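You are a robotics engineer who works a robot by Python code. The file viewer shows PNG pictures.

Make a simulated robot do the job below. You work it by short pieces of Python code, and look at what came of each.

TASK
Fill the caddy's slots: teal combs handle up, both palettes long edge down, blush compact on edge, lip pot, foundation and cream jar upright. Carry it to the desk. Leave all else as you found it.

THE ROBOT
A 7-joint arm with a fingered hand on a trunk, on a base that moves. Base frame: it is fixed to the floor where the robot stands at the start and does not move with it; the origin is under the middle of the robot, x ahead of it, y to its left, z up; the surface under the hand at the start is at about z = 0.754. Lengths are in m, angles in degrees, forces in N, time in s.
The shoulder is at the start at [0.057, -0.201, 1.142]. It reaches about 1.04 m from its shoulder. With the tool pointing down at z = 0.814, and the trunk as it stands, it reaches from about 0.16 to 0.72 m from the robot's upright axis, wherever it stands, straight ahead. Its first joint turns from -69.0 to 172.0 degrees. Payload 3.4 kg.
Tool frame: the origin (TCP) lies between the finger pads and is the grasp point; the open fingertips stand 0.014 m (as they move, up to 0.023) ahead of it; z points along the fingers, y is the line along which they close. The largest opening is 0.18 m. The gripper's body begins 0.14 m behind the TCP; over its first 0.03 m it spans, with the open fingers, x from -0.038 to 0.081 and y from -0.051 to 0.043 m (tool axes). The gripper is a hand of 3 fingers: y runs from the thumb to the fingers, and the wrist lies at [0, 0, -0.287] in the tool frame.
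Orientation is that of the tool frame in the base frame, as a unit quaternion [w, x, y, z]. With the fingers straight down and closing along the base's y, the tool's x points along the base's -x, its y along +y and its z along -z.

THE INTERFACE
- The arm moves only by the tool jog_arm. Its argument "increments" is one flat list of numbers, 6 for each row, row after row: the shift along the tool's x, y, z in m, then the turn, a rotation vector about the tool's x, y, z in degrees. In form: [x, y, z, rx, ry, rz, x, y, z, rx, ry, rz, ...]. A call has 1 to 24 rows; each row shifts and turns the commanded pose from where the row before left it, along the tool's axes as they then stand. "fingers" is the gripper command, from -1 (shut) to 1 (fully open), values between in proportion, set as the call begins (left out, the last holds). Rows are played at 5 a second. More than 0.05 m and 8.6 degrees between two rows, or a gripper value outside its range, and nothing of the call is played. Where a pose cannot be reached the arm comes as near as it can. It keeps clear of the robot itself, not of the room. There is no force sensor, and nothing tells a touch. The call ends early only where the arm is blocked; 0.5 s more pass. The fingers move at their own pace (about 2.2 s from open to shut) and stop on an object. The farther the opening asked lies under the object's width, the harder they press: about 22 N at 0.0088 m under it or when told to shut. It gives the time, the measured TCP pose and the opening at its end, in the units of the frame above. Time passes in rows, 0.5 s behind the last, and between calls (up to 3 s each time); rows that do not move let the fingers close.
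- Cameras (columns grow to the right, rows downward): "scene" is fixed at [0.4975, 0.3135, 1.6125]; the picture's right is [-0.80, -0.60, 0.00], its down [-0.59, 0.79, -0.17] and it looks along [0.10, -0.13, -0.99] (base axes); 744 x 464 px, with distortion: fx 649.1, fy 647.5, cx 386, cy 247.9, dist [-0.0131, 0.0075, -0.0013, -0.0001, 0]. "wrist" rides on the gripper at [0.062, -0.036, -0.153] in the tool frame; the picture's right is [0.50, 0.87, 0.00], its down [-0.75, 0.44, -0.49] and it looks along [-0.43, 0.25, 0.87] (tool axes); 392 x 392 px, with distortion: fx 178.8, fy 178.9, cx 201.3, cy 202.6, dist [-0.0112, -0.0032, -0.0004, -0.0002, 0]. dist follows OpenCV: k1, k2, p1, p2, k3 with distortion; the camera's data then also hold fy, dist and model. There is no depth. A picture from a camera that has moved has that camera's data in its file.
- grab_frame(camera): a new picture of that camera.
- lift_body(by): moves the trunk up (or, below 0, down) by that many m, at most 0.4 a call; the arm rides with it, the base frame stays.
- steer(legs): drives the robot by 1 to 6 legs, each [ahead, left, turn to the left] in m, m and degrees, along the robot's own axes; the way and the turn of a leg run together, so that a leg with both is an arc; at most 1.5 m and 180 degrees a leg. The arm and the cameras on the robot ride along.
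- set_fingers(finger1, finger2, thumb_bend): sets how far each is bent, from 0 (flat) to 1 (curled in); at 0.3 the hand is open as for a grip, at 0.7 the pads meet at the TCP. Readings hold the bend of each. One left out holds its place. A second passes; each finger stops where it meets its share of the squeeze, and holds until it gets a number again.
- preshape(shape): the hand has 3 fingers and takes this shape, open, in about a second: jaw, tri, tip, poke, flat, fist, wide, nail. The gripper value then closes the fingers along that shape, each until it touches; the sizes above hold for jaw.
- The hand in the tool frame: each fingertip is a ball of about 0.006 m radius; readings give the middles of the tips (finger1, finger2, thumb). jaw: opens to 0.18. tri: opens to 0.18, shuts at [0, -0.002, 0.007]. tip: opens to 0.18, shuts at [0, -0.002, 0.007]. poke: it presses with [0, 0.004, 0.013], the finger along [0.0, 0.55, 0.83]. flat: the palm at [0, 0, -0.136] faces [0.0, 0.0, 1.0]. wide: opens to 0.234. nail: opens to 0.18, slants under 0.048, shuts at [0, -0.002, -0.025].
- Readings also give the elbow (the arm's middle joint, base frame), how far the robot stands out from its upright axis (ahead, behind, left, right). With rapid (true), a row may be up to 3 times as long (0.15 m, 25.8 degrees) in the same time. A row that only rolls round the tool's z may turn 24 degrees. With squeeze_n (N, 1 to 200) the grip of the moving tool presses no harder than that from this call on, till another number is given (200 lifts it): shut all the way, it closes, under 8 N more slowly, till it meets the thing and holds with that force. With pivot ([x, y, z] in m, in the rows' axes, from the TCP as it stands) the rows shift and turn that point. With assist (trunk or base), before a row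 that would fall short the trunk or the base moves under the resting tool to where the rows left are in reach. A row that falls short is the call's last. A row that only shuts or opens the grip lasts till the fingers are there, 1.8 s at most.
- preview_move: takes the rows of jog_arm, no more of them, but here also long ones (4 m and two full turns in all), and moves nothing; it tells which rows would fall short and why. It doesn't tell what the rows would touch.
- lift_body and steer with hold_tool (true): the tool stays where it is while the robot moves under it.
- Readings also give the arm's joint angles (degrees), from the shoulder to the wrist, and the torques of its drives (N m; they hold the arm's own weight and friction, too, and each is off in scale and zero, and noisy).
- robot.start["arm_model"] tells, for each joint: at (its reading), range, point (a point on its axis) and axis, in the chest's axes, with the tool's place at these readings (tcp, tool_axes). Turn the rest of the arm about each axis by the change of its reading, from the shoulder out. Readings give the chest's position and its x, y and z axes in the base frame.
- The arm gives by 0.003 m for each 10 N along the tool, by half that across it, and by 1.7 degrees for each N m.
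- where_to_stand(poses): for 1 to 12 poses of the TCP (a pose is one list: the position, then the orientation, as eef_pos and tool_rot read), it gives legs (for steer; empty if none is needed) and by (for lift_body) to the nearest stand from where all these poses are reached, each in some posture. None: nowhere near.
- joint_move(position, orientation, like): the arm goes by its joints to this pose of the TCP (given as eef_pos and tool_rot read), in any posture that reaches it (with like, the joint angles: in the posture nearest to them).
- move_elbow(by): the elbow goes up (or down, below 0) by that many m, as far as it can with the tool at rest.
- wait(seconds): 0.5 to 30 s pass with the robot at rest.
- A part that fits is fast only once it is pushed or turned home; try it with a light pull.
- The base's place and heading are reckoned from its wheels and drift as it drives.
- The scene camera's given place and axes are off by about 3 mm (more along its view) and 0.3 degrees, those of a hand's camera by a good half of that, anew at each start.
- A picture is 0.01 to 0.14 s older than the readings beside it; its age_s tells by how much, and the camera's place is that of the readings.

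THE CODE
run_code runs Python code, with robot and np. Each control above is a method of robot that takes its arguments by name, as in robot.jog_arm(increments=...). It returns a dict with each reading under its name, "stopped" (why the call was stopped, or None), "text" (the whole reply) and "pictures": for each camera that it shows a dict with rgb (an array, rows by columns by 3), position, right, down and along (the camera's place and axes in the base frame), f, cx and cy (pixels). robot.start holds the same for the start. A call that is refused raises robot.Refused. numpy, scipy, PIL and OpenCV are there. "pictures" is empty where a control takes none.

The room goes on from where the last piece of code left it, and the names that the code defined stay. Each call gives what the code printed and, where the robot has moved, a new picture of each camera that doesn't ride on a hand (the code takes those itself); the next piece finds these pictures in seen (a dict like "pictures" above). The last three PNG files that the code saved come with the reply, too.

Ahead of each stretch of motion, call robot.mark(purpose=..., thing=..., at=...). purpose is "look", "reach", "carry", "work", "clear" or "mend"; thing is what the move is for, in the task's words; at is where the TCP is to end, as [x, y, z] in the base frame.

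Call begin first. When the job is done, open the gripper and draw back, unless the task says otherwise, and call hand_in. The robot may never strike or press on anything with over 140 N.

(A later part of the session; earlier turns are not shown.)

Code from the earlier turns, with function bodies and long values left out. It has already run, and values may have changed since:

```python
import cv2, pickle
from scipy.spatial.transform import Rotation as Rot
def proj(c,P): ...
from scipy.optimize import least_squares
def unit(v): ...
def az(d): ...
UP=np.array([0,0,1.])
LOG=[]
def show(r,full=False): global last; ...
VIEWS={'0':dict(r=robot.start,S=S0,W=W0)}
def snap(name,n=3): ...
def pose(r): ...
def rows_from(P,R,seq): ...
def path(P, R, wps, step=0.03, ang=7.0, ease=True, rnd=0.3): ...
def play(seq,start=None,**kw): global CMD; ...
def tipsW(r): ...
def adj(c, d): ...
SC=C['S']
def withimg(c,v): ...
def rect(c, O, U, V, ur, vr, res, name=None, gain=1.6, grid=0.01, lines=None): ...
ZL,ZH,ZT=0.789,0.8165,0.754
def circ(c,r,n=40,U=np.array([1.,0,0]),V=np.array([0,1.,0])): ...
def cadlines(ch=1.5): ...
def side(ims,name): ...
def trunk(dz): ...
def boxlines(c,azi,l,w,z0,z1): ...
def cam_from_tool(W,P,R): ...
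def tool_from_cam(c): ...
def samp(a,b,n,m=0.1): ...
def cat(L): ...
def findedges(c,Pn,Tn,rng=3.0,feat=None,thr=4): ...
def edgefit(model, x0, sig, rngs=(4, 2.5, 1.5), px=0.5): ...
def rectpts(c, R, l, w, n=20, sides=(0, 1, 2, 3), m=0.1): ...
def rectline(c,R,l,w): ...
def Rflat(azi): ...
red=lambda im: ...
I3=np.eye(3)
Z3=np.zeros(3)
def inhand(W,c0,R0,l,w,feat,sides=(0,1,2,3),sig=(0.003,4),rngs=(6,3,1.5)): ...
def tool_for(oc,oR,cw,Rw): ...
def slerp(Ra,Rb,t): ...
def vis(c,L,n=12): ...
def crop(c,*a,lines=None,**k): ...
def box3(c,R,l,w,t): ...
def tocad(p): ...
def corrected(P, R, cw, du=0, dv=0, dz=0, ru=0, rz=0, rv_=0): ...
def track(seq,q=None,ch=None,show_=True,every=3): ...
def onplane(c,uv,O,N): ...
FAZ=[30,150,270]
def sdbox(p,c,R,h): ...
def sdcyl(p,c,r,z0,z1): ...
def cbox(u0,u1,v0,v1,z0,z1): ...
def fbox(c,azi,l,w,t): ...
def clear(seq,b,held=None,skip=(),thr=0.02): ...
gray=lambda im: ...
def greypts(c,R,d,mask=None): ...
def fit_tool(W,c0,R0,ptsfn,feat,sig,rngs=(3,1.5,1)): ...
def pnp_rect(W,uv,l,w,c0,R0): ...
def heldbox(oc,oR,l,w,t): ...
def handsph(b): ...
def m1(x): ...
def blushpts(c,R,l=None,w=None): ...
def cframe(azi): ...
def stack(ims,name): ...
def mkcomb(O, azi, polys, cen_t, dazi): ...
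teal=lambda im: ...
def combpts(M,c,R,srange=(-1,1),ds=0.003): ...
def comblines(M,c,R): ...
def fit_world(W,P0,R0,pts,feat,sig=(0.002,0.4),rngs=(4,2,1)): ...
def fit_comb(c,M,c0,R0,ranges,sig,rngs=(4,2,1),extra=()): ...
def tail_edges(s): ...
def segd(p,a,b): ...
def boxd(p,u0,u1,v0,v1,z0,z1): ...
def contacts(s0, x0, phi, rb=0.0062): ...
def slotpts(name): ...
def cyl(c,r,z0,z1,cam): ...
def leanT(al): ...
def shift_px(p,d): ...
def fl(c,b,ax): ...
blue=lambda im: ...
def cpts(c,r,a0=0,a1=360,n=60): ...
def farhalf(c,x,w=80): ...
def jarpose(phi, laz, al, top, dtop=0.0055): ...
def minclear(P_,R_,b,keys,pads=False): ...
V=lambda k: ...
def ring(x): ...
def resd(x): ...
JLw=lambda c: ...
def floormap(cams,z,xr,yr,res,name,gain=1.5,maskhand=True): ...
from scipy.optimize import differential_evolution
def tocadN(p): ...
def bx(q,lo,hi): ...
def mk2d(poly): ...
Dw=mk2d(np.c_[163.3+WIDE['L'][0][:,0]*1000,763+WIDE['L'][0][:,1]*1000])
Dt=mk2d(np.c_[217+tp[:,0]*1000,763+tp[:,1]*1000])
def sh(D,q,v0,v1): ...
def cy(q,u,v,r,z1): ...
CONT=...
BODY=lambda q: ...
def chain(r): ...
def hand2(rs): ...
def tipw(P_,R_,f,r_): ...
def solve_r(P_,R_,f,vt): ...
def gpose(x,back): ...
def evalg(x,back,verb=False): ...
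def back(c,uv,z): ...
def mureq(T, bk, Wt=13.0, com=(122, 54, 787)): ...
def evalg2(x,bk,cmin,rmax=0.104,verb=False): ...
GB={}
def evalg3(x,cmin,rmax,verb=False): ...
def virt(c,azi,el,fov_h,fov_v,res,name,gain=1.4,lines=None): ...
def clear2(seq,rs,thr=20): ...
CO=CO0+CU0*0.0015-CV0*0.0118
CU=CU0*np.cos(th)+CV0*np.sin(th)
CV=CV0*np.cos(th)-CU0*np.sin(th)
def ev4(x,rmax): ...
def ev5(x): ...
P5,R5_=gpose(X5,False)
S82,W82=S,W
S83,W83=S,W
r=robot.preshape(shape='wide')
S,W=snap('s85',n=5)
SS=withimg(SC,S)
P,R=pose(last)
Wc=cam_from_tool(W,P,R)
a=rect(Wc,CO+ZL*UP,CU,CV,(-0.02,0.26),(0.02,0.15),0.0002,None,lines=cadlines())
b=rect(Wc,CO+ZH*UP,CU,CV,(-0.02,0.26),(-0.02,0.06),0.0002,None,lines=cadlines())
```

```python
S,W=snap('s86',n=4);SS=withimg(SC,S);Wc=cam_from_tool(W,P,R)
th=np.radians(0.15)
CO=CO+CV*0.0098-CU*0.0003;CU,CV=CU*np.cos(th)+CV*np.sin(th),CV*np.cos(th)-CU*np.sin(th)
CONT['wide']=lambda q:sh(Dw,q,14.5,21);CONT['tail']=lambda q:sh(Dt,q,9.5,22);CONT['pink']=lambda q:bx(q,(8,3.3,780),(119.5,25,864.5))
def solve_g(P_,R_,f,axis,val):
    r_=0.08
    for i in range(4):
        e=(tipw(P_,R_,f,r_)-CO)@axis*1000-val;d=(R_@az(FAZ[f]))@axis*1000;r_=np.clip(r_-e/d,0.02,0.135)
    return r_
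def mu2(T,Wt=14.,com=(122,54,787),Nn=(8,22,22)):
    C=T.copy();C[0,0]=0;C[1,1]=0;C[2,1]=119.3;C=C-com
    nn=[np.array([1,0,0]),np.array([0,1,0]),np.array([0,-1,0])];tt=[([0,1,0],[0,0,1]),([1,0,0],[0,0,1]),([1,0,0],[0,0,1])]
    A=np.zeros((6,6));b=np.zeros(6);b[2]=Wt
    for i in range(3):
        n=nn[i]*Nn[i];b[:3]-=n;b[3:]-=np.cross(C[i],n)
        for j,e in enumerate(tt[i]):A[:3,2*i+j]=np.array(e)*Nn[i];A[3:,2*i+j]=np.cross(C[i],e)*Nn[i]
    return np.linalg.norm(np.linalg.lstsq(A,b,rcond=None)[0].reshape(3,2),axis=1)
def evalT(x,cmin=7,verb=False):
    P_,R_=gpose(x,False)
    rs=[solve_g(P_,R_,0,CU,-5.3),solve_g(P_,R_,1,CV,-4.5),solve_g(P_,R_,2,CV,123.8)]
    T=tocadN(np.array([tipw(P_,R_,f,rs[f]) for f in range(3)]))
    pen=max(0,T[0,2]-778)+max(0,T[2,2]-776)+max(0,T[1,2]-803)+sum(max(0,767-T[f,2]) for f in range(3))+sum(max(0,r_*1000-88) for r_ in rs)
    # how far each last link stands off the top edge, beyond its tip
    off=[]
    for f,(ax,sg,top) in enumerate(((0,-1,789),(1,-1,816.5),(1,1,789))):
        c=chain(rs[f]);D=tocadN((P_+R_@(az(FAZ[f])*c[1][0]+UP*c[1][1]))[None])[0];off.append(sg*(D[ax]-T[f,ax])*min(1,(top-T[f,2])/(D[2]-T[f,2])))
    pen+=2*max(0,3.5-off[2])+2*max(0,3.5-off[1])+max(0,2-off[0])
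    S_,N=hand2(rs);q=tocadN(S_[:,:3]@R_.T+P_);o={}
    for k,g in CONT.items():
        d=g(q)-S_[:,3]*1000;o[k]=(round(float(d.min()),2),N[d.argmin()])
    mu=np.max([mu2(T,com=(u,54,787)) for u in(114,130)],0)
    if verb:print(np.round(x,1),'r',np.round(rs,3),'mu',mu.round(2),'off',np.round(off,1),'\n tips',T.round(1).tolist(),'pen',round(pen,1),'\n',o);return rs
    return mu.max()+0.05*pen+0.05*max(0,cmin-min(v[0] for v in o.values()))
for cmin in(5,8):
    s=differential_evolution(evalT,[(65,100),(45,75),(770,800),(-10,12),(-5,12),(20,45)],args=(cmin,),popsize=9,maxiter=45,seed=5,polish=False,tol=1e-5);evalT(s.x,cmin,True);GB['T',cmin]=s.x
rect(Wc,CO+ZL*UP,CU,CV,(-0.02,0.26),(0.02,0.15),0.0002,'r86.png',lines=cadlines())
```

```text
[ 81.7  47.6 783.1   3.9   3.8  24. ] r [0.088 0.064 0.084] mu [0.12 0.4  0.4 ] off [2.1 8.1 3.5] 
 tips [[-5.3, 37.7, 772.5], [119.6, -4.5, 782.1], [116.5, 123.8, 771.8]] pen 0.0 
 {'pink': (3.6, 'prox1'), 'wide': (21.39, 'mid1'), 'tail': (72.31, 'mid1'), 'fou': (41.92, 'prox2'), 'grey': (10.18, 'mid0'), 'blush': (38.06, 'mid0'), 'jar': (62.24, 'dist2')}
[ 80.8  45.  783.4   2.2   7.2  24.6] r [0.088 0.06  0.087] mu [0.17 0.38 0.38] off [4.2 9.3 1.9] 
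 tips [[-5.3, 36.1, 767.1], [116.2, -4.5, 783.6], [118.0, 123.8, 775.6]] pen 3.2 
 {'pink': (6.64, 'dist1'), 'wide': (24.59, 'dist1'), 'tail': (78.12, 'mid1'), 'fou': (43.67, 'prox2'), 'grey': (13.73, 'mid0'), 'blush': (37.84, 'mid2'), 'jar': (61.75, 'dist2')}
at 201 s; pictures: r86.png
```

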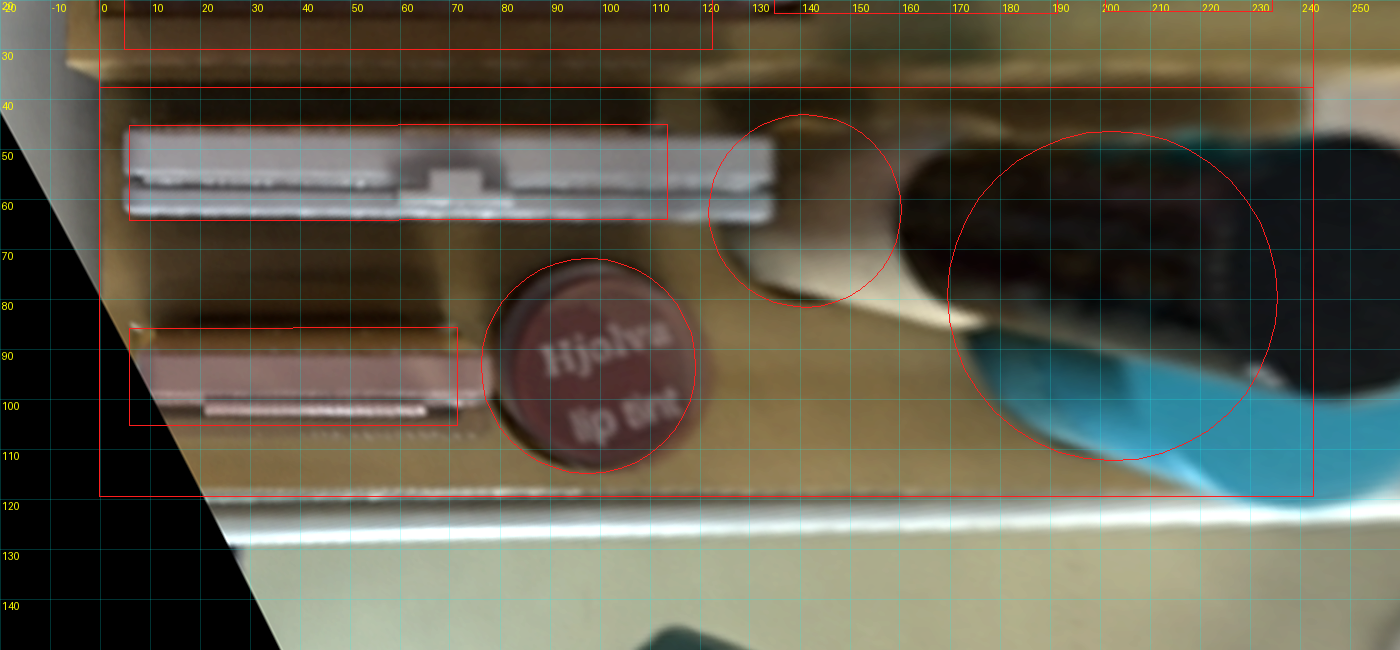

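```python
def evalT2(x,cmin,rc,offm,verb=False):
    P_,R_=gpose(x,False)
    rs=[solve_g(P_,R_,0,CU,-5.3),solve_g(P_,R_,1,CV,-4.5),solve_g(P_,R_,2,CV,123.8)]
    T=tocadN(np.array([tipw(P_,R_,f,rs[f]) for f in range(3)]))
    pen=max(0,T[0,2]-778)+max(0,T[2,2]-776)+max(0,T[1,2]-803)+sum(max(0,767-T[f,2]) for f in range(3))+sum(max(0,r_*1000-m) for r_,m in zip(rs,(rc,88,88)))
    off=[]
    for f,(ax,sg,top) in enumerate(((0,-1,789),(1,-1,816.5),(1,1,789))):
        c=chain(rs[f]);D=tocadN((P_+R_@(az(FAZ[f])*c[1][0]+UP*c[1][1]))[None])[0];off.append(sg*(D[ax]-T[f,ax])*min(1,(top-T[f,2])/(D[2]-T[f,2])))
    pen+=2*max(0,offm-off[2])+2*max(0,offm-off[1])+max(0,0-off[0])
    S_,N=hand2(rs);q=tocadN(S_[:,:3]@R_.T+P_);o={}
    for k,g in CONT.items():
        d=g(q)-S_[:,3]*1000;o[k]=(round(float(d.min()),2),N[d.argmin()])
    mu=np.max([mu2(T,com=(u,54,787)) for u in(114,130)],0)
    if verb:print(np.round(x,1),'r',np.round(rs,3),'mu',mu.round(2),'off',np.round(off,1),'\n tips',T.round(1).tolist(),'pen',round(pen,1),'\n',o);return rs
    return mu.max()+0.05*pen+0.05*max(0,cmin-min(v[0] for v in o.values()))
for cmin,rc,offm in((8,94,4),(9,100,4.5),(10,106,5)):
    s=differential_evolution(evalT2,[(75,105),(45,75),(770,800),(-6,12),(-3,12),(20,45)],args=(cmin,rc,offm),popsize=9,maxiter=40,seed=6,polish=False,tol=1e-5);evalT2(s.x,cmin,rc,offm,True);GB['T',rc]=s.x
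```

```text
[ 87.5  45.8 785.5   5.9   2.5  21.6] r [0.094 0.064 0.085] mu [0.16 0.42 0.41] off [0.  6.3 4. ] 
 tips [[-5.3, 31.3, 777.8], [127.1, -4.5, 784.9], [119.2, 123.8, 770.7]] pen 0 
 {'pink': (8.02, 'mid1'), 'wide': (11.01, 'prox1'), 'tail': (63.02, 'mid1'), 'fou': (37.46, 'prox1'), 'grey': (8.0, 'mid0'), 'blush': (41.1, 'mid0'), 'jar': (59.81, 'dist2')}
[ 92.4  46.8 784.9   5.7   6.8  20.4] r [0.1   0.066 0.084] mu [0.29 0.42 0.42] off [0.4 4.6 4.5] 
 tips [[-5.3, 29.1, 772.1], [134.7, -4.5, 788.1], [122.5, 123.8, 771.6]] pen 0 
 {'pink': (8.08, 'mid0'), 'wide': (10.33, 'prox1'), 'tail': (58.87, 'mid1'), 'fou': (36.87, 'prox1'), 'grey': (8.0, 'mid0'), 'blush': (41.21, 'mid0'), 'jar': (58.36, 'dist2')}
[ 86.8  47.4 784.9   6.4   2.3  20.2] r [0.094 0.067 0.083] mu [0.15 0.45 0.42] off [0.  5.1 5.3] 
 tips [[-5.3, 30.8, 778.0], [129.7, -4.5, 784.8], [115.7, 123.8, 769.4]] pen 0.0 
 {'pink': (8.08, 'mid0'), 'wide': (8.46, 'prox1'), 'tail': (60.38, 'mid1'), 'fou': (34.42, 'prox1'), 'grey': (8.05, 'mid0'), 'blush': (41.08, 'mid0'), 'jar': (62.98, 'dist2')}
at 201 s; pictures: none, as the robot has not moved
```

```python
XT=np.array([87.0,46.2,785.0,6.0,4.2,21.0]);rsT=evalT2(XT,8,96,4,True)
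PT,RT=gpose(XT,False);P,R=pose(last)
Pt1=PT+UP*0.022-CU*0.003
wps=[(P+(Pt1-P)*0.5+UP*0.008,slerp(R,RT,0.5)),(Pt1,RT)]
seq=path(P,R,wps,step=0.012,ang=4.5);print(len(seq))
for s in seq:clear2([s],[0.124]*3)
print('descent')
for d in(0.022,0.01,0):clear2([(PT+UP*d-CU*0.003*d/0.022,RT)],[0.104,0.0745,0.094])
print(robot.preview_move(increments=rows_from(P,R,seq+[(PT,RT),(PT+UP*0.1,RT)]))['text'])
```

```text
[ 87.   46.2 785.    6.    4.2  21. ] r [0.094 0.065 0.084] mu [0.19 0.42 0.42] off [0.5 5.5 4.4] 
 tips [[-5.3, 30.6, 774.9], [127.9, -4.5, 786.0], [117.9, 123.8, 770.6]] pen 0 
 {'pink': (5.91, 'mid1'), 'wide': (12.51, 'prox1'), 'tail': (63.39, 'mid1'), 'fou': (37.5, 'prox1'), 'grey': (8.46, 'mid0'), 'blush': (41.22, 'mid0'), 'jar': (61.52, 'dist2')}
7
{'wide': (3.3, 0, 'palm')}
{'pink': (12.4, 0, 'mid0'), 'wide': (7.0, 0, 'prox1'), 'body': (19.7, 0, 'dist0')}
{'pink': (7.2, 0, 'mid0'), 'wide': (5.9, 0, 'prox1'), 'body': (16.0, 0, 'tip0')}
{'pink': (11.0, 0, 'mid0'), 'wide': (6.1, 0, 'prox1'), 'body': (18.0, 0, 'tip0')}
{'pink': (16.3, 0, 'mid0'), 'wide': (7.4, 0, 'prox1')}
{'wide': (10.0, 0, 'prox1')}
{'wide': (11.1, 0, 'prox1')}
descent
{'pink': (12.3, 0, 'mid1'), 'wide': (13.3, 0, 'prox1'), 'body': (5.8, 0, 'tip1')}
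{'pink': (10.3, 0, 'mid1'), 'wide': (12.8, 0, 'prox1'), 'grey': (18.9, 0, 'mid0'), 'body': (5.8, 0, 'tip1'), 'table': (19.5, 0, 'tip2')}
{'pink': (8.6, 0, 'mid1'), 'wide': (12.0, 0, 'prox1'), 'grey': (14.5, 0, 'mid0'), 'body': (5.2, 0, 'mid0'), 'table': (9.5, 0, 'tip2')}
every row is in reach
fingertips at the last pose, as now bent (base frame): [[0.496, 0.322, 0.888], [0.571, 0.126, 0.908], [0.364, 0.156, 0.883]]
at 201 s; pictures: scene
```

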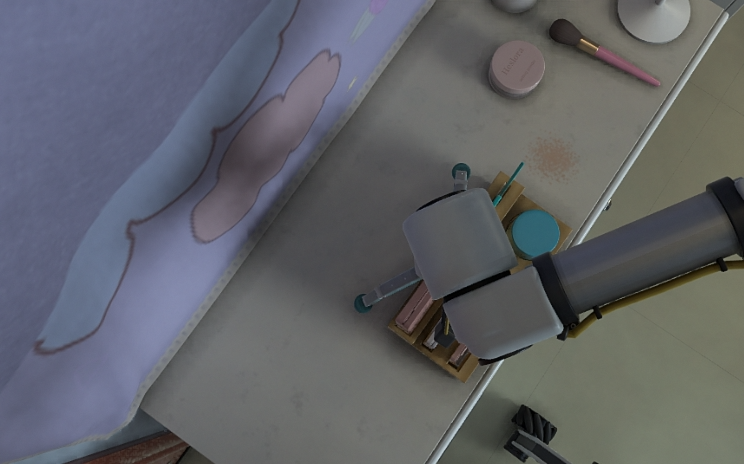

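```python
XT=np.array([87.7,46.0,785.0,6.0,3.4,21.0]);rsT=evalT2(XT,8,96,4,True)
PT,RT=gpose(XT,False)
Pt1=PT+UP*0.018-CU*0.002
wps=[(P+(Pt1-P)*0.5+UP*0.009-CU*0.002,slerp(R,RT,0.5)),(Pt1,slerp(R,RT,0.97)),(PT,RT)]
seq=path(P,R,wps,step=0.012,ang=4.5);print(len(seq));clear2(seq[1:],[0.124]*3)
robot.mark(purpose='mend',thing='caddy',at=[float(v) for v in PT.round(3)])
r=play(seq,start=(P,R))
r=robot.set_fingers(finger1=0.26,finger2=0.395,thumb_bend=0.315);show(r);print(r['joint torques'])
print(tocadN(tipsW(r)).round(1))
S,W=snap('s87');SS=withimg(SC,S);P,R=pose(last);Wc=cam_from_tool(W,P,R)
crop(Wc,0,0,392,392,3,'w87.png',grid=None,lines=cadlines()[:2],gain=1.3)
rect(SS,CO+ZL*UP,CU,CV,(-0.04,0.27),(-0.05,0.15),0.00022,'r87s.png',lines=cadlines())
```

```text
[ 87.7  46.  785.    6.    3.4  21. ] r [0.094 0.064 0.085] mu [0.18 0.42 0.42] off [0.1 5.8 4.4] 
 tips [[-5.3, 30.4, 776.1], [128.4, -4.5, 785.3], [118.5, 123.8, 770.3]] pen 0 
 {'pink': (7.42, 'mid1'), 'wide': (11.0, 'prox1'), 'tail': (62.33, 'mid1'), 'fou': (36.94, 'prox1'), 'grey': (8.05, 'mid0'), 'blush': (41.4, 'mid0'), 'jar': (60.73, 'dist2')}
8
{'pink': (7.8, 1, 'mid0'), 'wide': (6.3, 1, 'prox1'), 'body': (16.8, 1, 'dist0')}
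t 203.5 pos [0.4768, 0.1993, 0.7843] q [0.057, 0.563, 0.825, 0.015] w 0.2337 stopped None
  joints [84.8, 49.2, -110.6, 112.2, 67.6, -68.0, 47.9] elbow [0.2221, -0.049, 1.2034] base [-0.0746, 0.4254, -0.1]
  bend [0.11, 0.11, 0.31] tips [[0.1069, 0.0618, -0.0101], [-0.1072, 0.0621, -0.0098], [0.0, -0.1254, -0.0094]]
  err mm [-0.5 -1.  -0.7] deg [-0.07  0.13 -0.21] rows 8
t 204.8 pos [0.4766, 0.1992, 0.7842] q [0.057, 0.563, 0.825, 0.015] w 0.1555 stopped None
  joints [84.8, 49.2, -110.6, 112.2, 67.5, -68.0, 48.0] elbow [0.2221, -0.049, 1.2034] base [-0.0745, 0.4254, -0.1]
  bend [0.26, 0.39, 0.31] tips [[0.0892, 0.0518, 0.0047], [-0.0673, 0.0381, 0.0067], [0.0009, -0.0943, 0.0074]]
[22.94, 0.1, 11.64, 0.77, -0.74, 0.17, 0.02]
[[-12.8  29.3 777.3]
 [138.2 -13.1 786.1]
 [121.9 133.9 768.4]]
at 205 s; pictures: scene, w87.png, r87s.png
```

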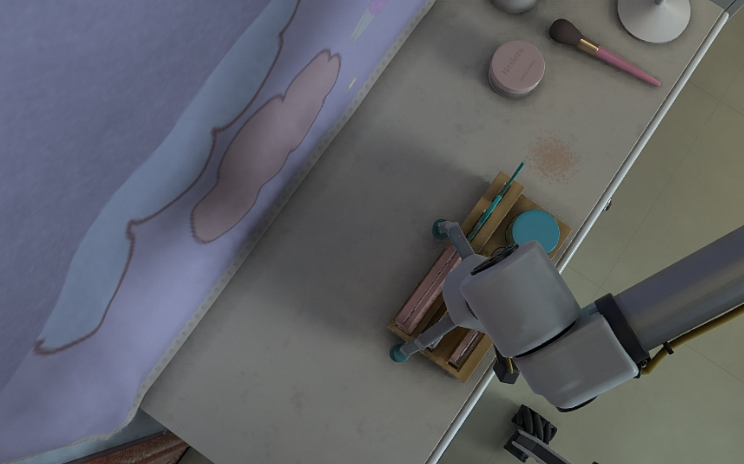

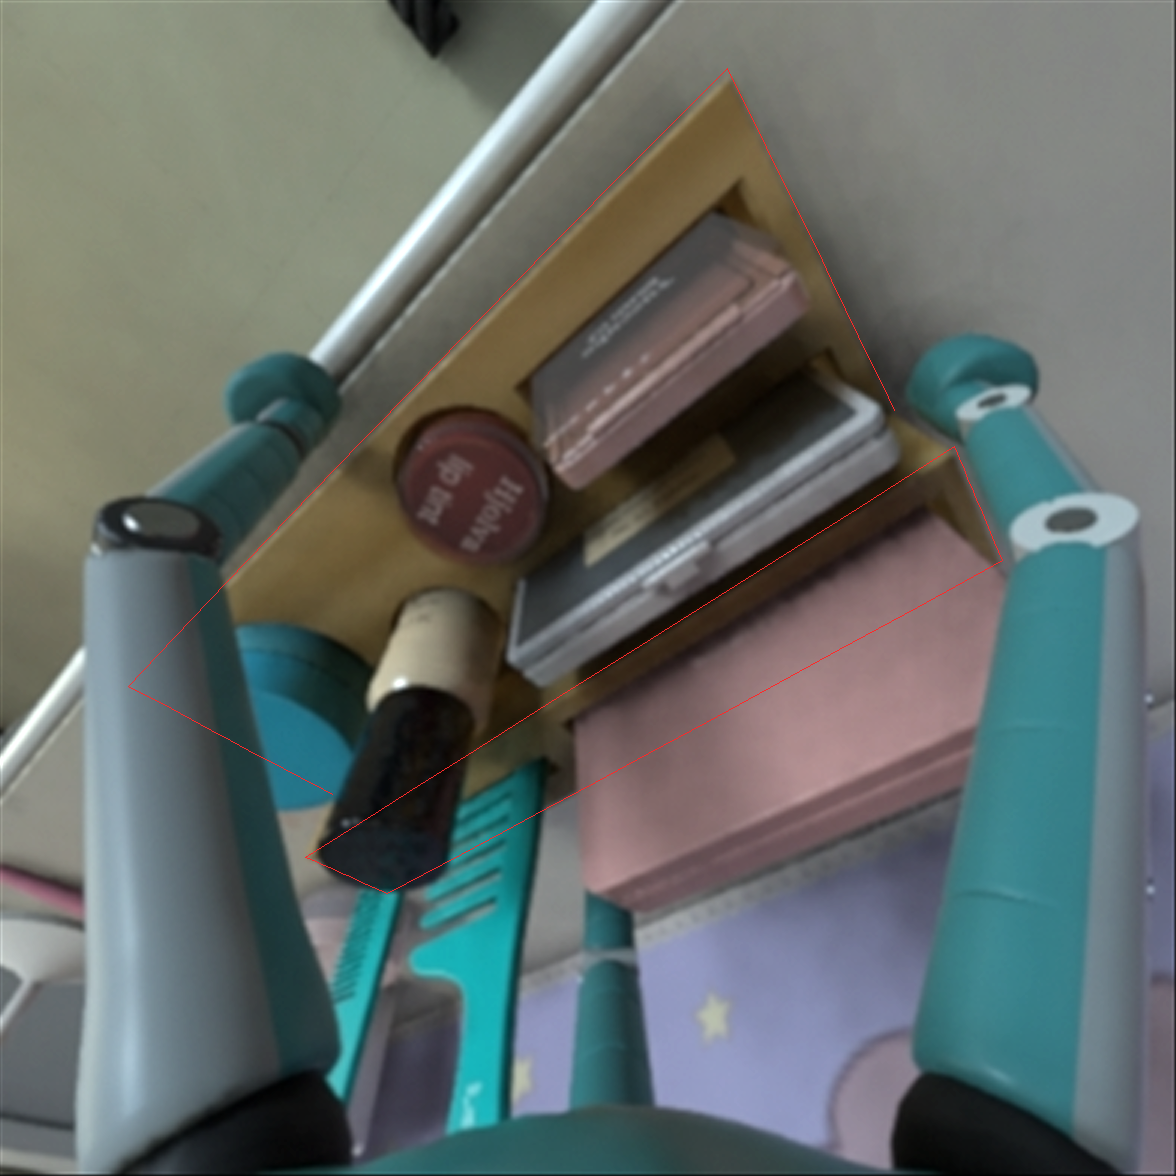

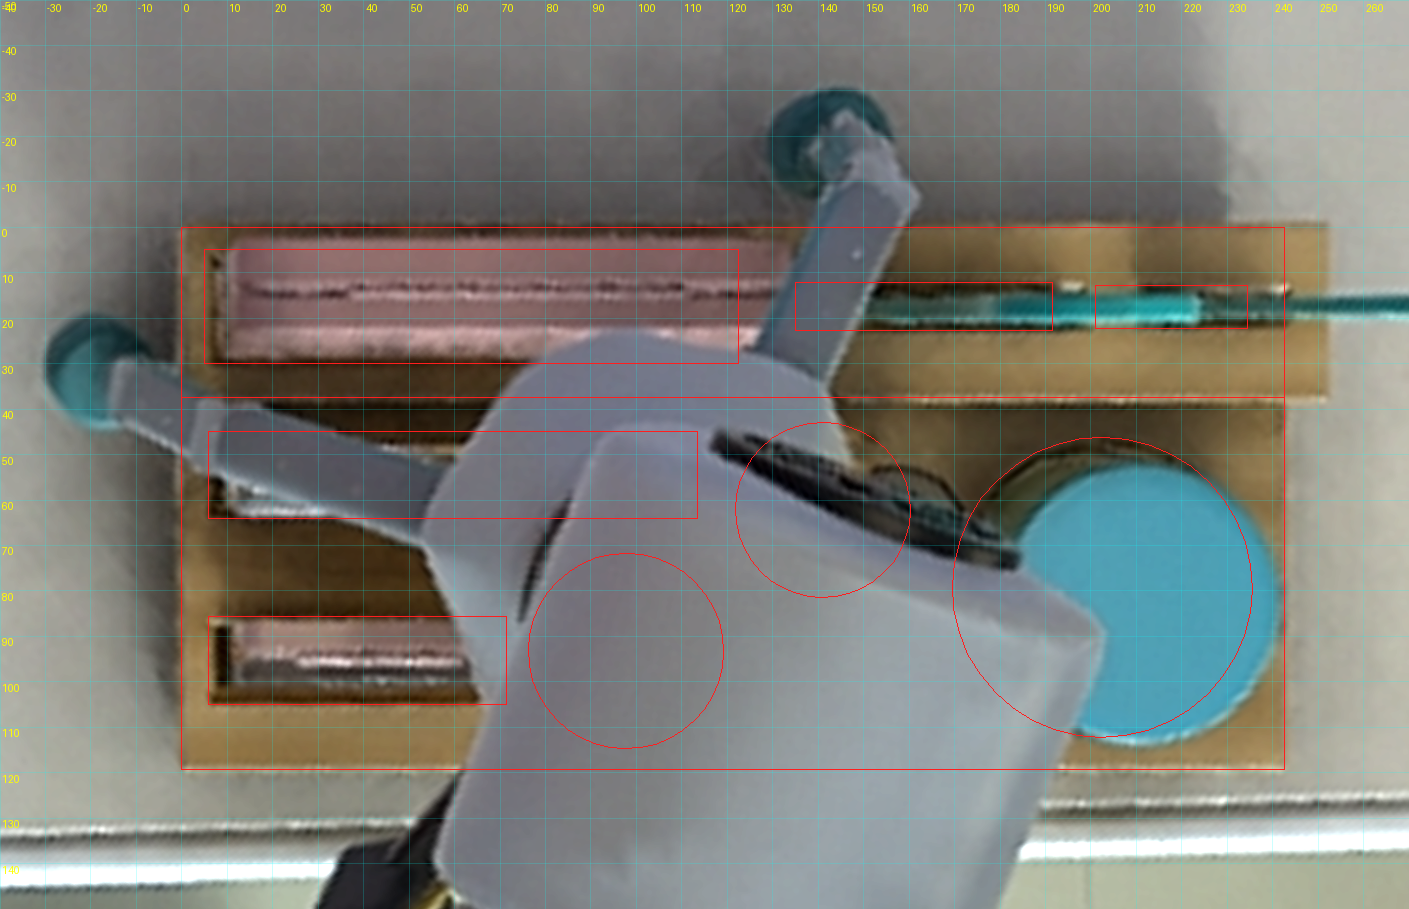

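```python
r=robot.set_fingers(finger2=0.62,thumb_bend=0.55);show(r);print(r['joint torques'])
print(tocadN(tipsW(r)).round(1))
S,W=snap('s88');SS=withimg(SC,S);P,R=pose(last);Wc=cam_from_tool(W,P,R)
crop(Wc,0,0,392,392,3,'w88.png',grid=None,lines=cadlines()[:2],gain=1.3)
rect(SS,CO+ZL*UP,CU,CV,(-0.04,0.27),(-0.05,0.15),0.00022,'r88s.png',lines=cadlines())
```

```text
t 205.7 pos [0.476, 0.1963, 0.7852] q [0.055, 0.564, 0.824, 0.011] w 0.1438 stopped None
  joints [84.9, 49.2, -110.6, 112.2, 67.8, -68.3, 48.0] elbow [0.2221, -0.049, 1.2034] base [-0.0745, 0.4253, -0.1]
  bend [0.26, 0.44, 0.33] tips [[0.0892, 0.0518, 0.0047], [-0.0555, 0.036, 0.009], [-0.0002, -0.08, 0.0096]]
[23.85, -2.0, 13.66, 0.51, -1.2, 1.45, -0.06]
[[ -9.8  29.7 777.7]
 [131.1  -6.5 783.5]
 [120.6 120.8 769.3]]
at 206 s; pictures: scene, w88.png, r88s.png
```

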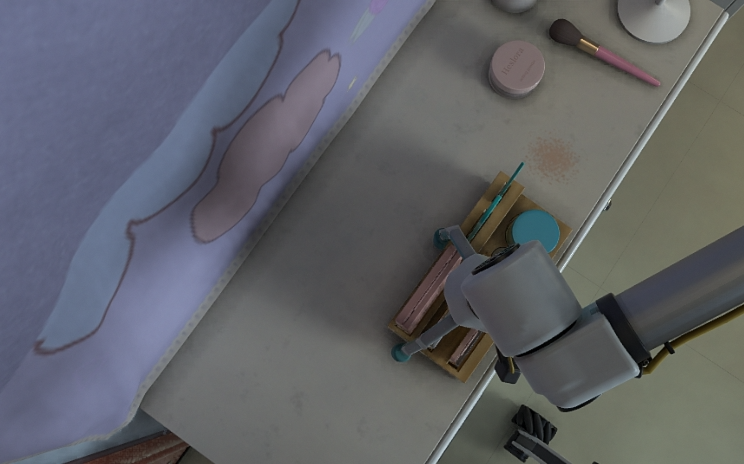

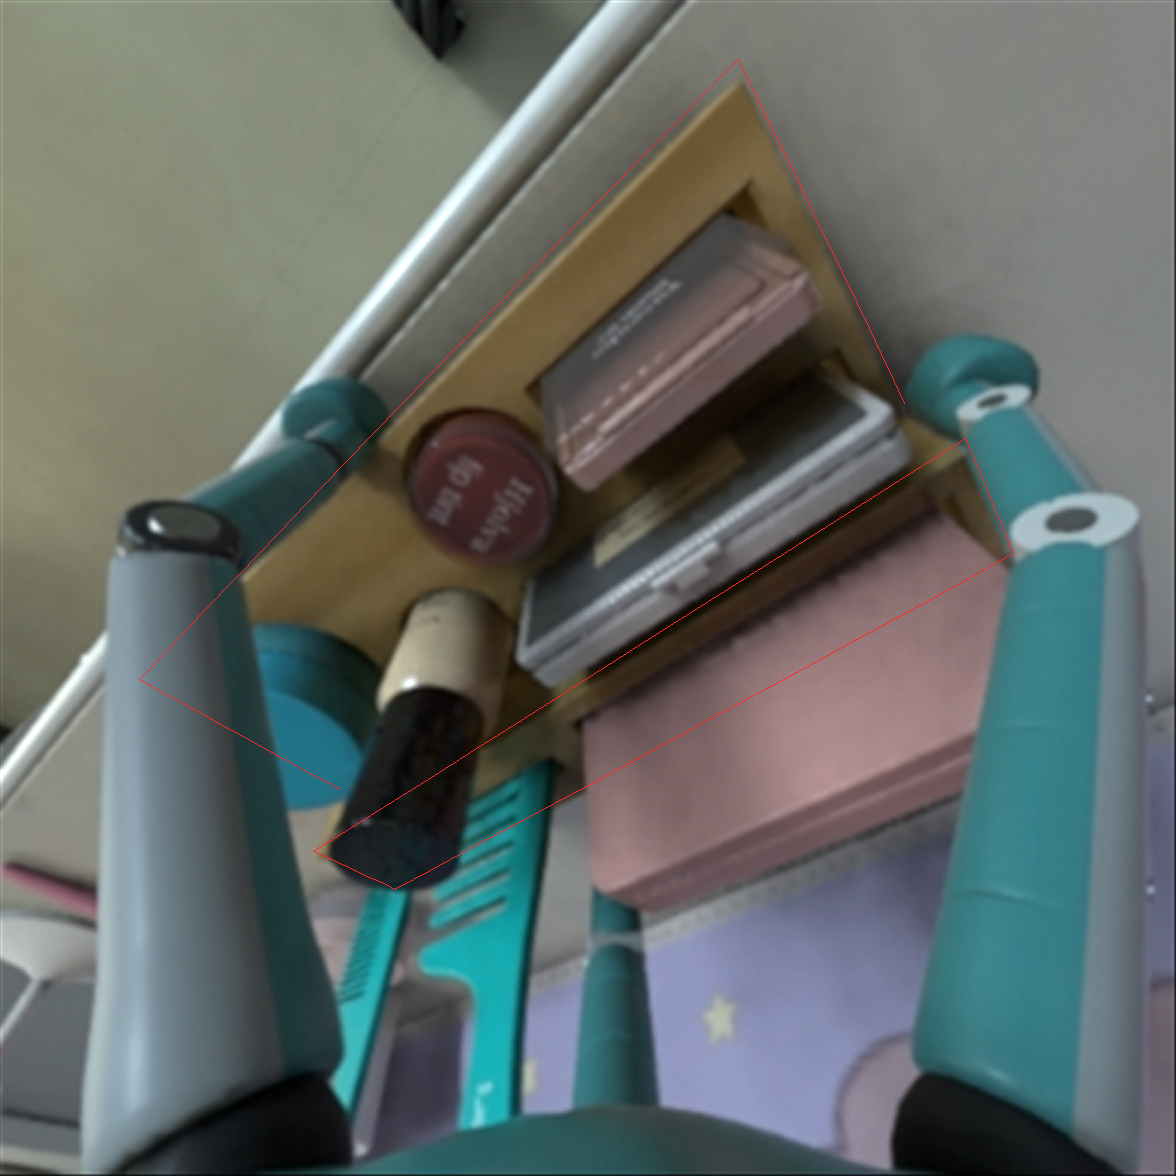

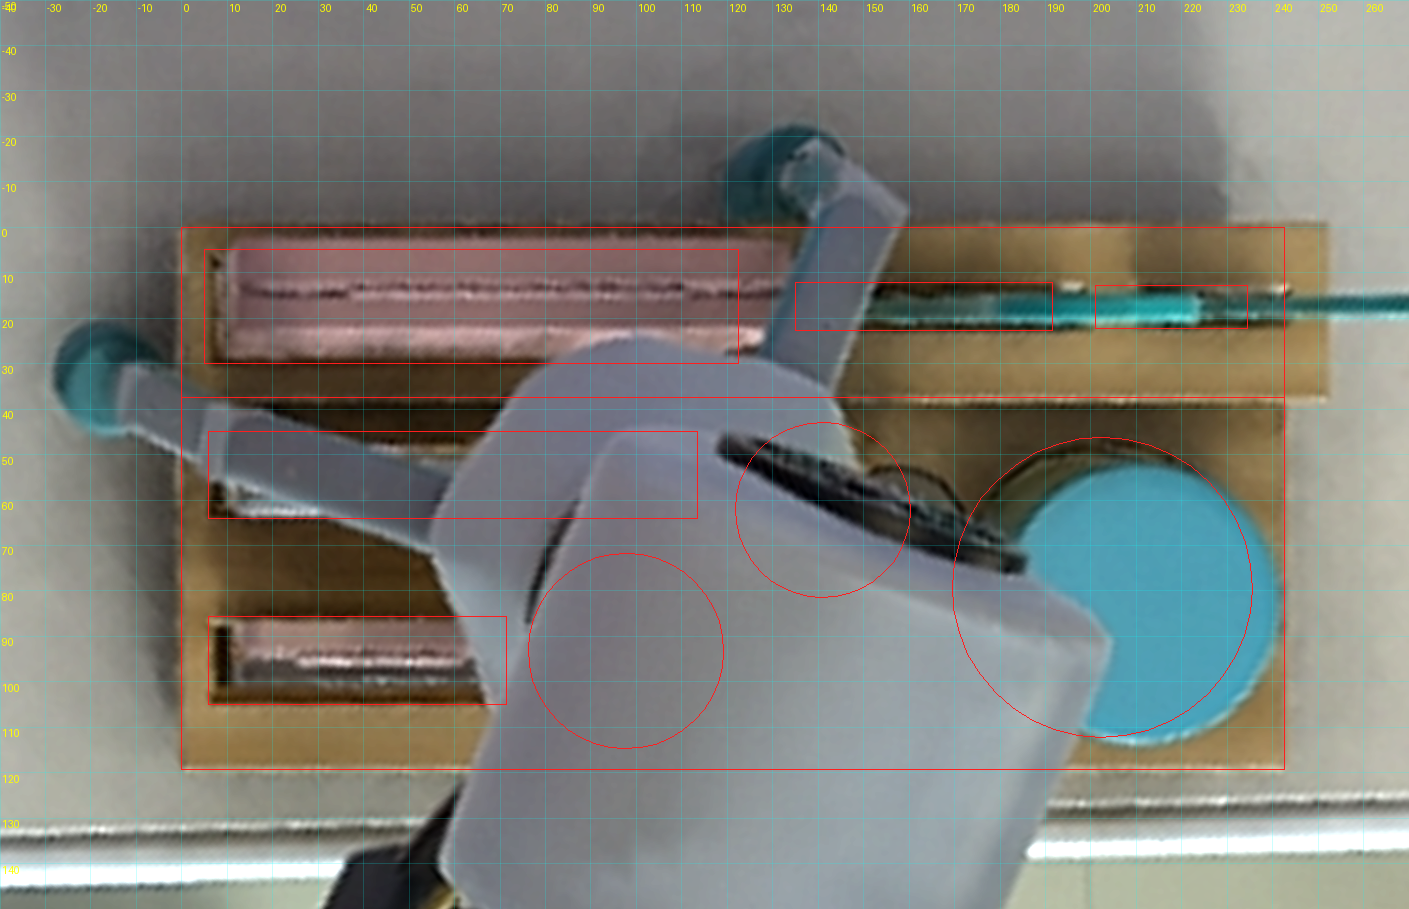

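```python
r=robot.set_fingers(finger1=0.313);show(r);print(r['joint torques']);print(tocadN(tipsW(r)).round(1))
S89,W89=snap('s89');P89,R89=pose(last)
robot.mark(purpose='carry',thing='caddy',at=[0.47,0.2,0.87])
r=play([(PT+UP*d/1000,RT) for d in(1.5,4,7,10)],start=(PT,RT));print(r['joint torques']);print(tocadN(tipsW(r)).round(1))
S,W=snap('s90');SS=withimg(SC,S);P,R=pose(last);Wc=cam_from_tool(W,P,R)
side([crop(W89,0,0,392,392,2,None,grid=None,gain=1.3),crop(Wc,0,0,392,392,2,None,grid=None,gain=1.3)],'w90.png')
rect(SS,CO+ZL*UP,CU,CV,(-0.04,0.27),(-0.05,0.15),0.00022,'r90s.png',lines=cadlines())
```

```text
t 206.6 pos [0.4754, 0.1996, 0.785] q [0.057, 0.561, 0.826, 0.012] w 0.1374 stopped None
  joints [84.9, 49.1, -110.6, 112.2, 67.8, -68.3, 47.8] elbow [0.2221, -0.049, 1.2034] base [-0.0746, 0.4254, -0.1]
  bend [0.31, 0.44, 0.33] tips [[0.0826, 0.047, 0.0067], [-0.0561, 0.0351, 0.0094], [-0.0002, -0.0812, 0.0101]]
[23.65, 0.26, 12.39, 0.28, -1.16, 0.85, 0.12]
[[ -5.3  32.9 775.6]
 [128.3  -5.6 783.1]
 [118.3 122.1 768.2]]
t 207.9 pos [0.4783, 0.1997, 0.7911] q [0.054, 0.563, 0.825, 0.017] w 0.1339 stopped None
  joints [85.3, 49.6, -110.0, 112.8, 68.2, -68.5, 47.8] elbow [0.2225, -0.0488, 1.209] base [-0.0745, 0.4254, -0.1]
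  bend [0.32, 0.43, 0.33] tips [[0.0793, 0.0461, 0.007], [-0.0559, 0.0372, 0.0091], [-0.0005, -0.0802, 0.01]]
  err mm [ 1.  -0.6 -3.9] deg [ 0.32  0.29 -0.19] rows 4
[28.28, 1.6, 16.26, 1.01, -1.63, -0.37, -0.07]
[[ -2.   29.3 782.7]
 [127.5 -10.2 789.3]
 [117.7 118.3 774.1]]
at 208 s; pictures: scene, w90.png, r90s.png
```

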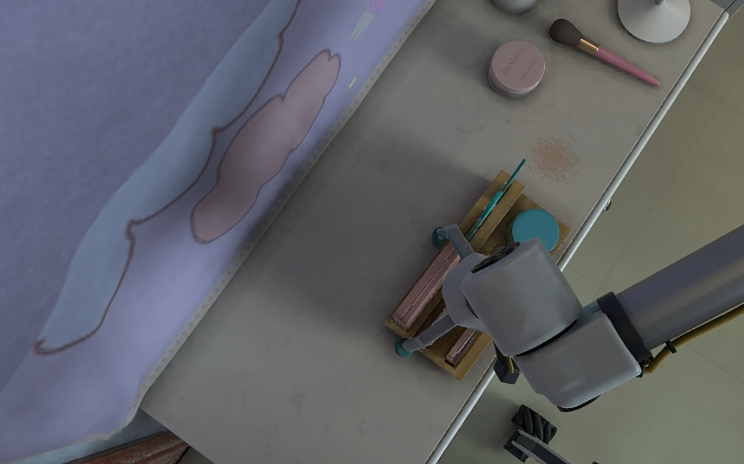

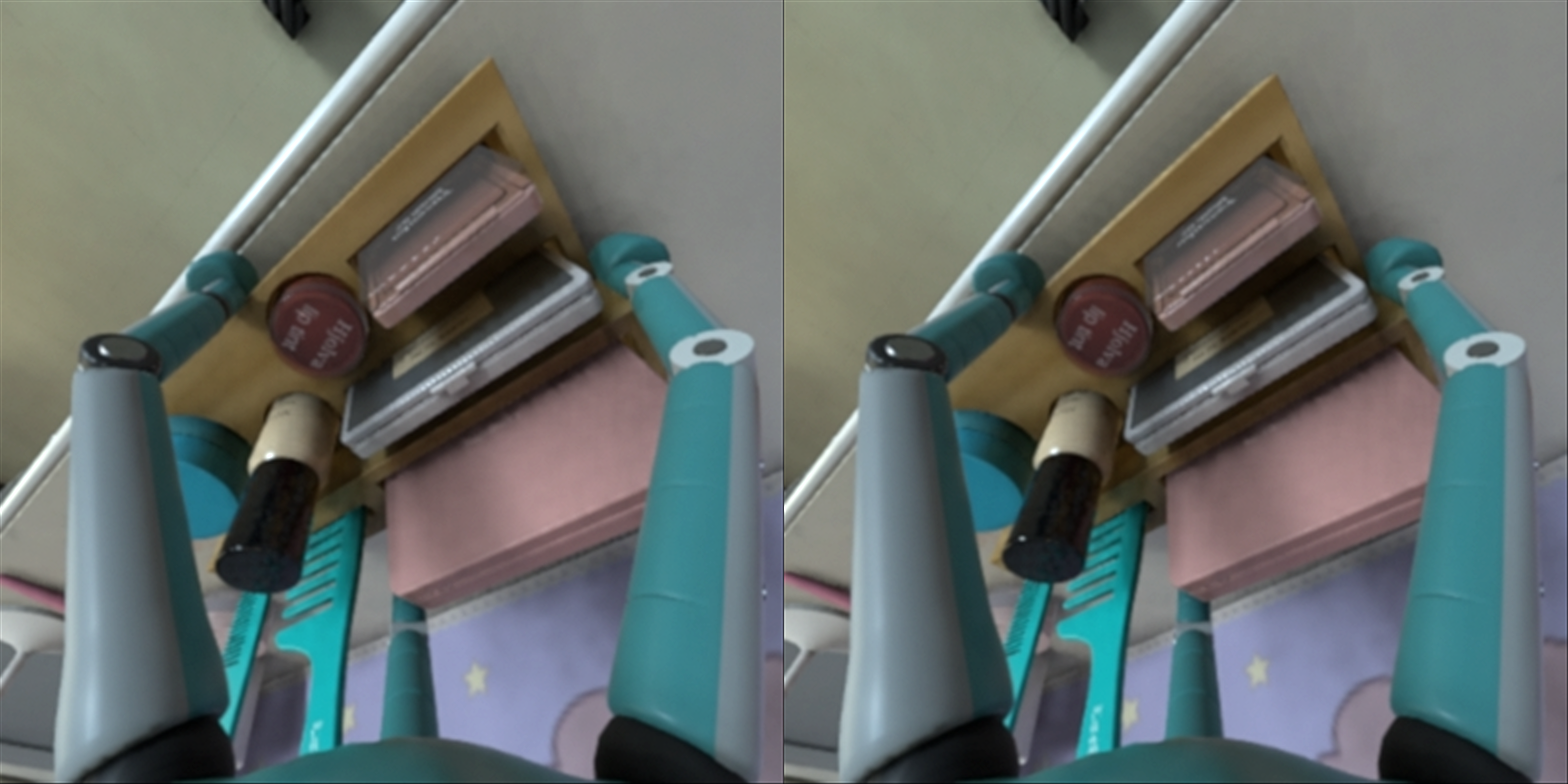

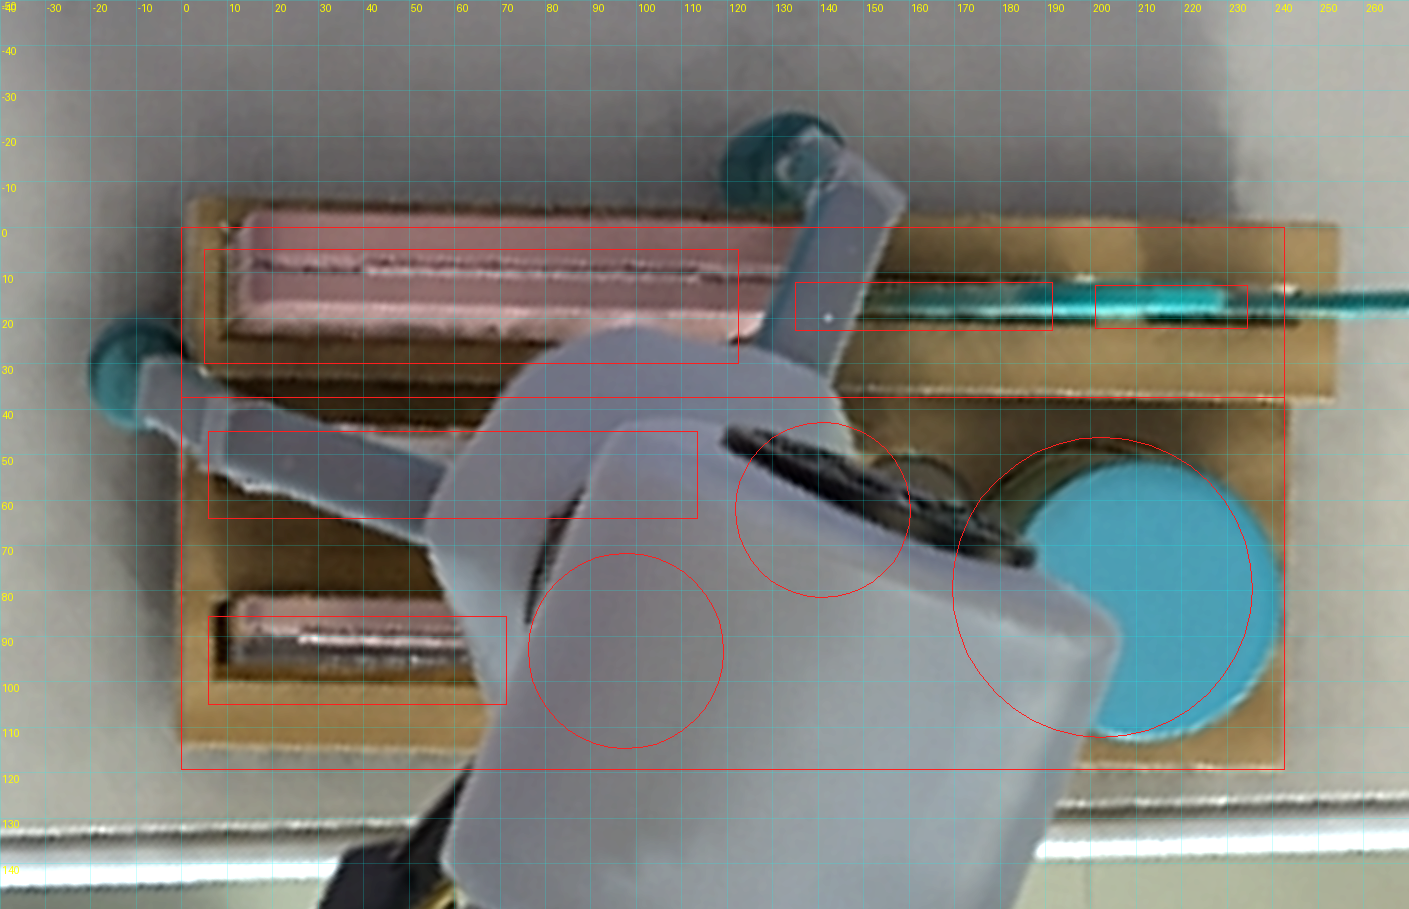

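```python
def segs(L,ds=3.):
    p=[];t=[]
    for a,b in L:
        a=np.array(a,float);b=np.array(b,float);n=max(2,int(np.linalg.norm(b-a)/ds));s=(np.arange(n)+.5)/n
        p.append(a+(b-a)*s[:,None]);t.append(np.tile(unit(b-a),(n,1)))
    return np.vstack(p)/1000,np.vstack(t)
# caddy frame: x=u, y=-v (away), z up from the table; right-handed
zl,zh=789-755,816.5-755
CP,CTn=segs([((2,-119.3,zl),(104,-119.3,zl)),((138,-119.3,zl),(168,-119.3,zl)),((0,-117,zl),(0,-62,zl)),((8,-104,zl),(14,-104,zl)),((7,-102,zl),(7,-92,zl))])
CP2,CT2=segs([((0,-33,zh),(0,-18,zh)),((242.6,-36,zh),(242.6,-30,zh))],2.)
wood=lambda im:(im[...,0]-im[...,2])
def cframe0(): return np.r_[CO[:2],0.755],np.c_[CU,-CV,UP]
def cadfit(Wimg,c0,R0,sig=(0.004,2.5),pts=None,rngs=(5,3,2,1.5)):
    ct=cam_from_tool(Wimg,Z3,I3);pp,tt=pts if pts is not None else (CP,CTn);m=np.array([0.122,-0.055,0.025])
    def f(x):
        R_=R0@Rot.from_rotvec(np.radians(x[3:])).as_matrix();return c0+R0@(m+x[:3])-R_@m,R_
    x=edgefit(lambda x:[(ct,pp@f(x)[1].T+f(x)[0],tt@f(x)[1].T,wood)],np.zeros(6),[sig[0]]*3+[sig[1]]*3,rngs)
    print(' shift',(x[:3]*1000).round(1),'rot (about u, -v, z)',x[3:].round(2));return f(x)
def cadL(c,R_): return [np.c_[tocadN(L)[:,0],-tocadN(L)[:,1],L[:,2]*1000-755]/1000@R_.T+c for L in CL0]
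CL0=cadlines()
cw0,Rw0=cframe0()
k0,K0=R89.T@(cw0-P89),R89.T@Rw0
k1,K1=cadfit(W89,k0,K0,sig=(0.002,0.3))
k2,K2=cadfit(W,k1,K1,sig=(0.002,2.5))
print('up vector of caddy in world',R@K2[:,2],'corner heights',[(P+R@(k2+K2@np.array(p)))[2].round(4) for p in([0,0,0],[0.2426,0,0],[0.2426,-0.1193,0],[0,-0.1193,0])])
ct89=cam_from_tool(W89,Z3,I3);ct=cam_from_tool(W,Z3,I3)
side([crop(ct89,70,10,350,310,3,None,grid=None,gain=1.5,lines=cadL(k1,K1)),crop(ct,70,10,350,310,3,None,grid=None,gain=1.5,lines=cadL(k2,K2))],'f90.png')
```

```text
fit: n 63 median px 0.19
 shift [-0.4  0.5  0. ] rot (about u, -v, z) [-0.01  0.01  0.03]
fit: n 64 median px 0.48
 shift [ 3.1  0.5 -0.1] rot (about u, -v, z) [-3.53 -0.11 -0.47]
up vector of caddy in world [ 0.0609 -0.01    0.9981] corner heights [np.float64(0.7585), np.float64(0.7561), np.float64(0.7634), np.float64(0.7658)]
at 208 s; pictures: f90.png
```

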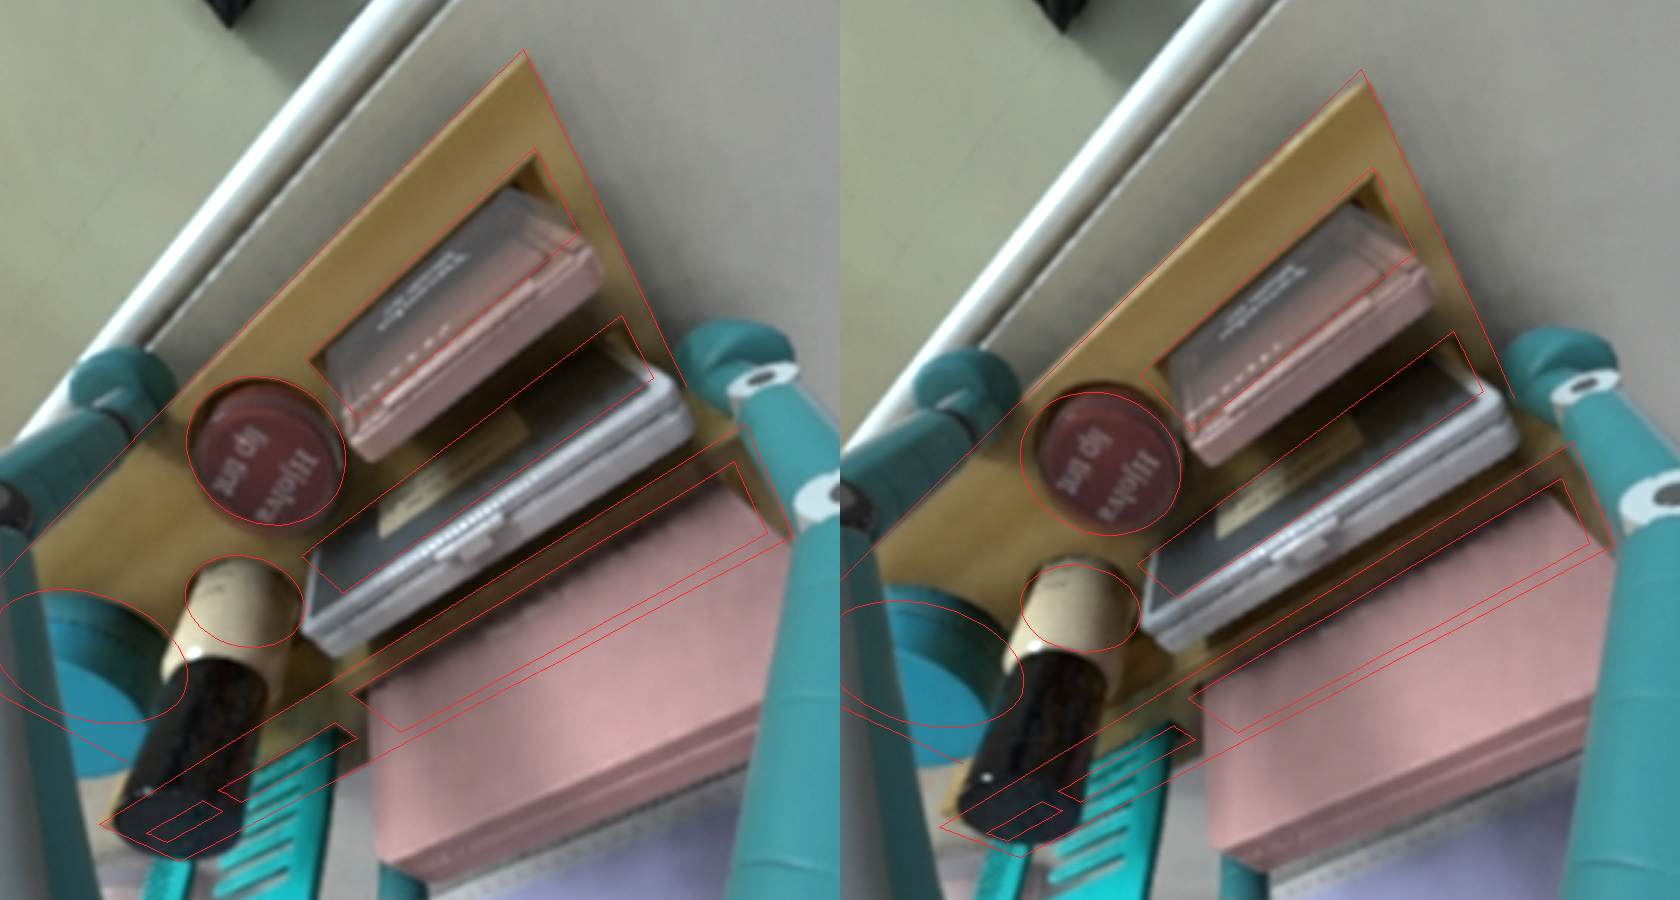

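```python
def loc(u,v,z): return np.array([u,-v,z-755])/1000
TP=np.array([loc(0,119.3,789),loc(7.5,103.3,789),loc(70,103.3,789),loc(242.6,37.5,816.5),loc(0,37.5,816.5),loc(121,28.5,816.5),loc(136,21.5,816.5),loc(7.5,62.5,789),loc(81,104,789),loc(125,68,789),loc(135,79,789),
 loc(110,60,826),loc(11,60,826),loc(119.5,24.5,864),loc(119.5,4,864),loc(70,99,823),loc(11,99,823),loc(97,93,800),loc(60,60,826),loc(141,75,869),loc(172,70,789),loc(184,19,863)])
def lkpose(Wa,ka,Ka,Wb,pts=TP,verb=True):
    ca=cam_from_tool(Wa,Z3,I3);p0=proj(ca,pts@Ka.T+ka)
    def prep(im):
        g=im.astype(np.float32)@np.array([0.5,0.3,0.2],np.float32);g=np.log(g+8);g=g-cv2.GaussianBlur(g,(0,0),6)
        return cv2.resize(np.clip(128+g*200,0,255).astype(np.uint8),None,fx=3,fy=3,interpolation=cv2.INTER_CUBIC)
    q0=((p0+0.5)*3-0.5).astype(np.float32).reshape(-1,1,2)
    q1,st,er=cv2.calcOpticalFlowPyrLK(prep(Wa['rgb']),prep(Wb['rgb']),q0,None,winSize=(33,33),maxLevel=3)
    p1=(q1.reshape(-1,2)+0.5)/3-0.5;m=loc(124,55,777)
    def f(x):
        R_=Ka@Rot.from_rotvec(np.radians(x[3:])).as_matrix();return ka+Ka@(m+x[:3]/1000)-R_@m,R_
    s=least_squares(lambda x:(proj(ca,pts@f(x)[1].T+f(x)[0])-p1).ravel()/0.4,np.zeros(6),loss='cauchy')
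    if verb:print(' shift mm (u,-v,z)',s.x[:3].round(1),'rot',s.x[3:].round(2),'res px',np.round(np.median(np.abs(s.fun))*0.4,2))
    return f(s.x)
def level(k,K):
    P,R=pose(last);print(' tilt deg',np.degrees(np.arccos((R@K[:,2])[2])).round(2),'up',(R@K[:,2]).round(3),'bottom corners z (BL,BR,FR,FL)',[float((P+R@(k+K@np.array(p)))[2].round(4)) for p in([0,0,0],[0.2426,0,0],[0.2426,-0.1193,0],[0,-0.1193,0])])
k2,K2=lkpose(W89,k1,K1,W);level(k2,K2)
crop(ct,70,10,350,310,3,'f90.png',grid=None,gain=1.5,lines=cadL(k2,K2))
```

```text
shift mm (u,-v,z) [ 2.   0.7 -4.1] rot [-0.11  0.15 -1.19] res px 0.22
 tilt deg 0.84 up [ 0.001 -0.015  1.   ] bottom corners z (BL,BR,FR,FL) [0.7583, 0.7548, 0.7549, 0.7585]
at 208 s; pictures: f90.png
```

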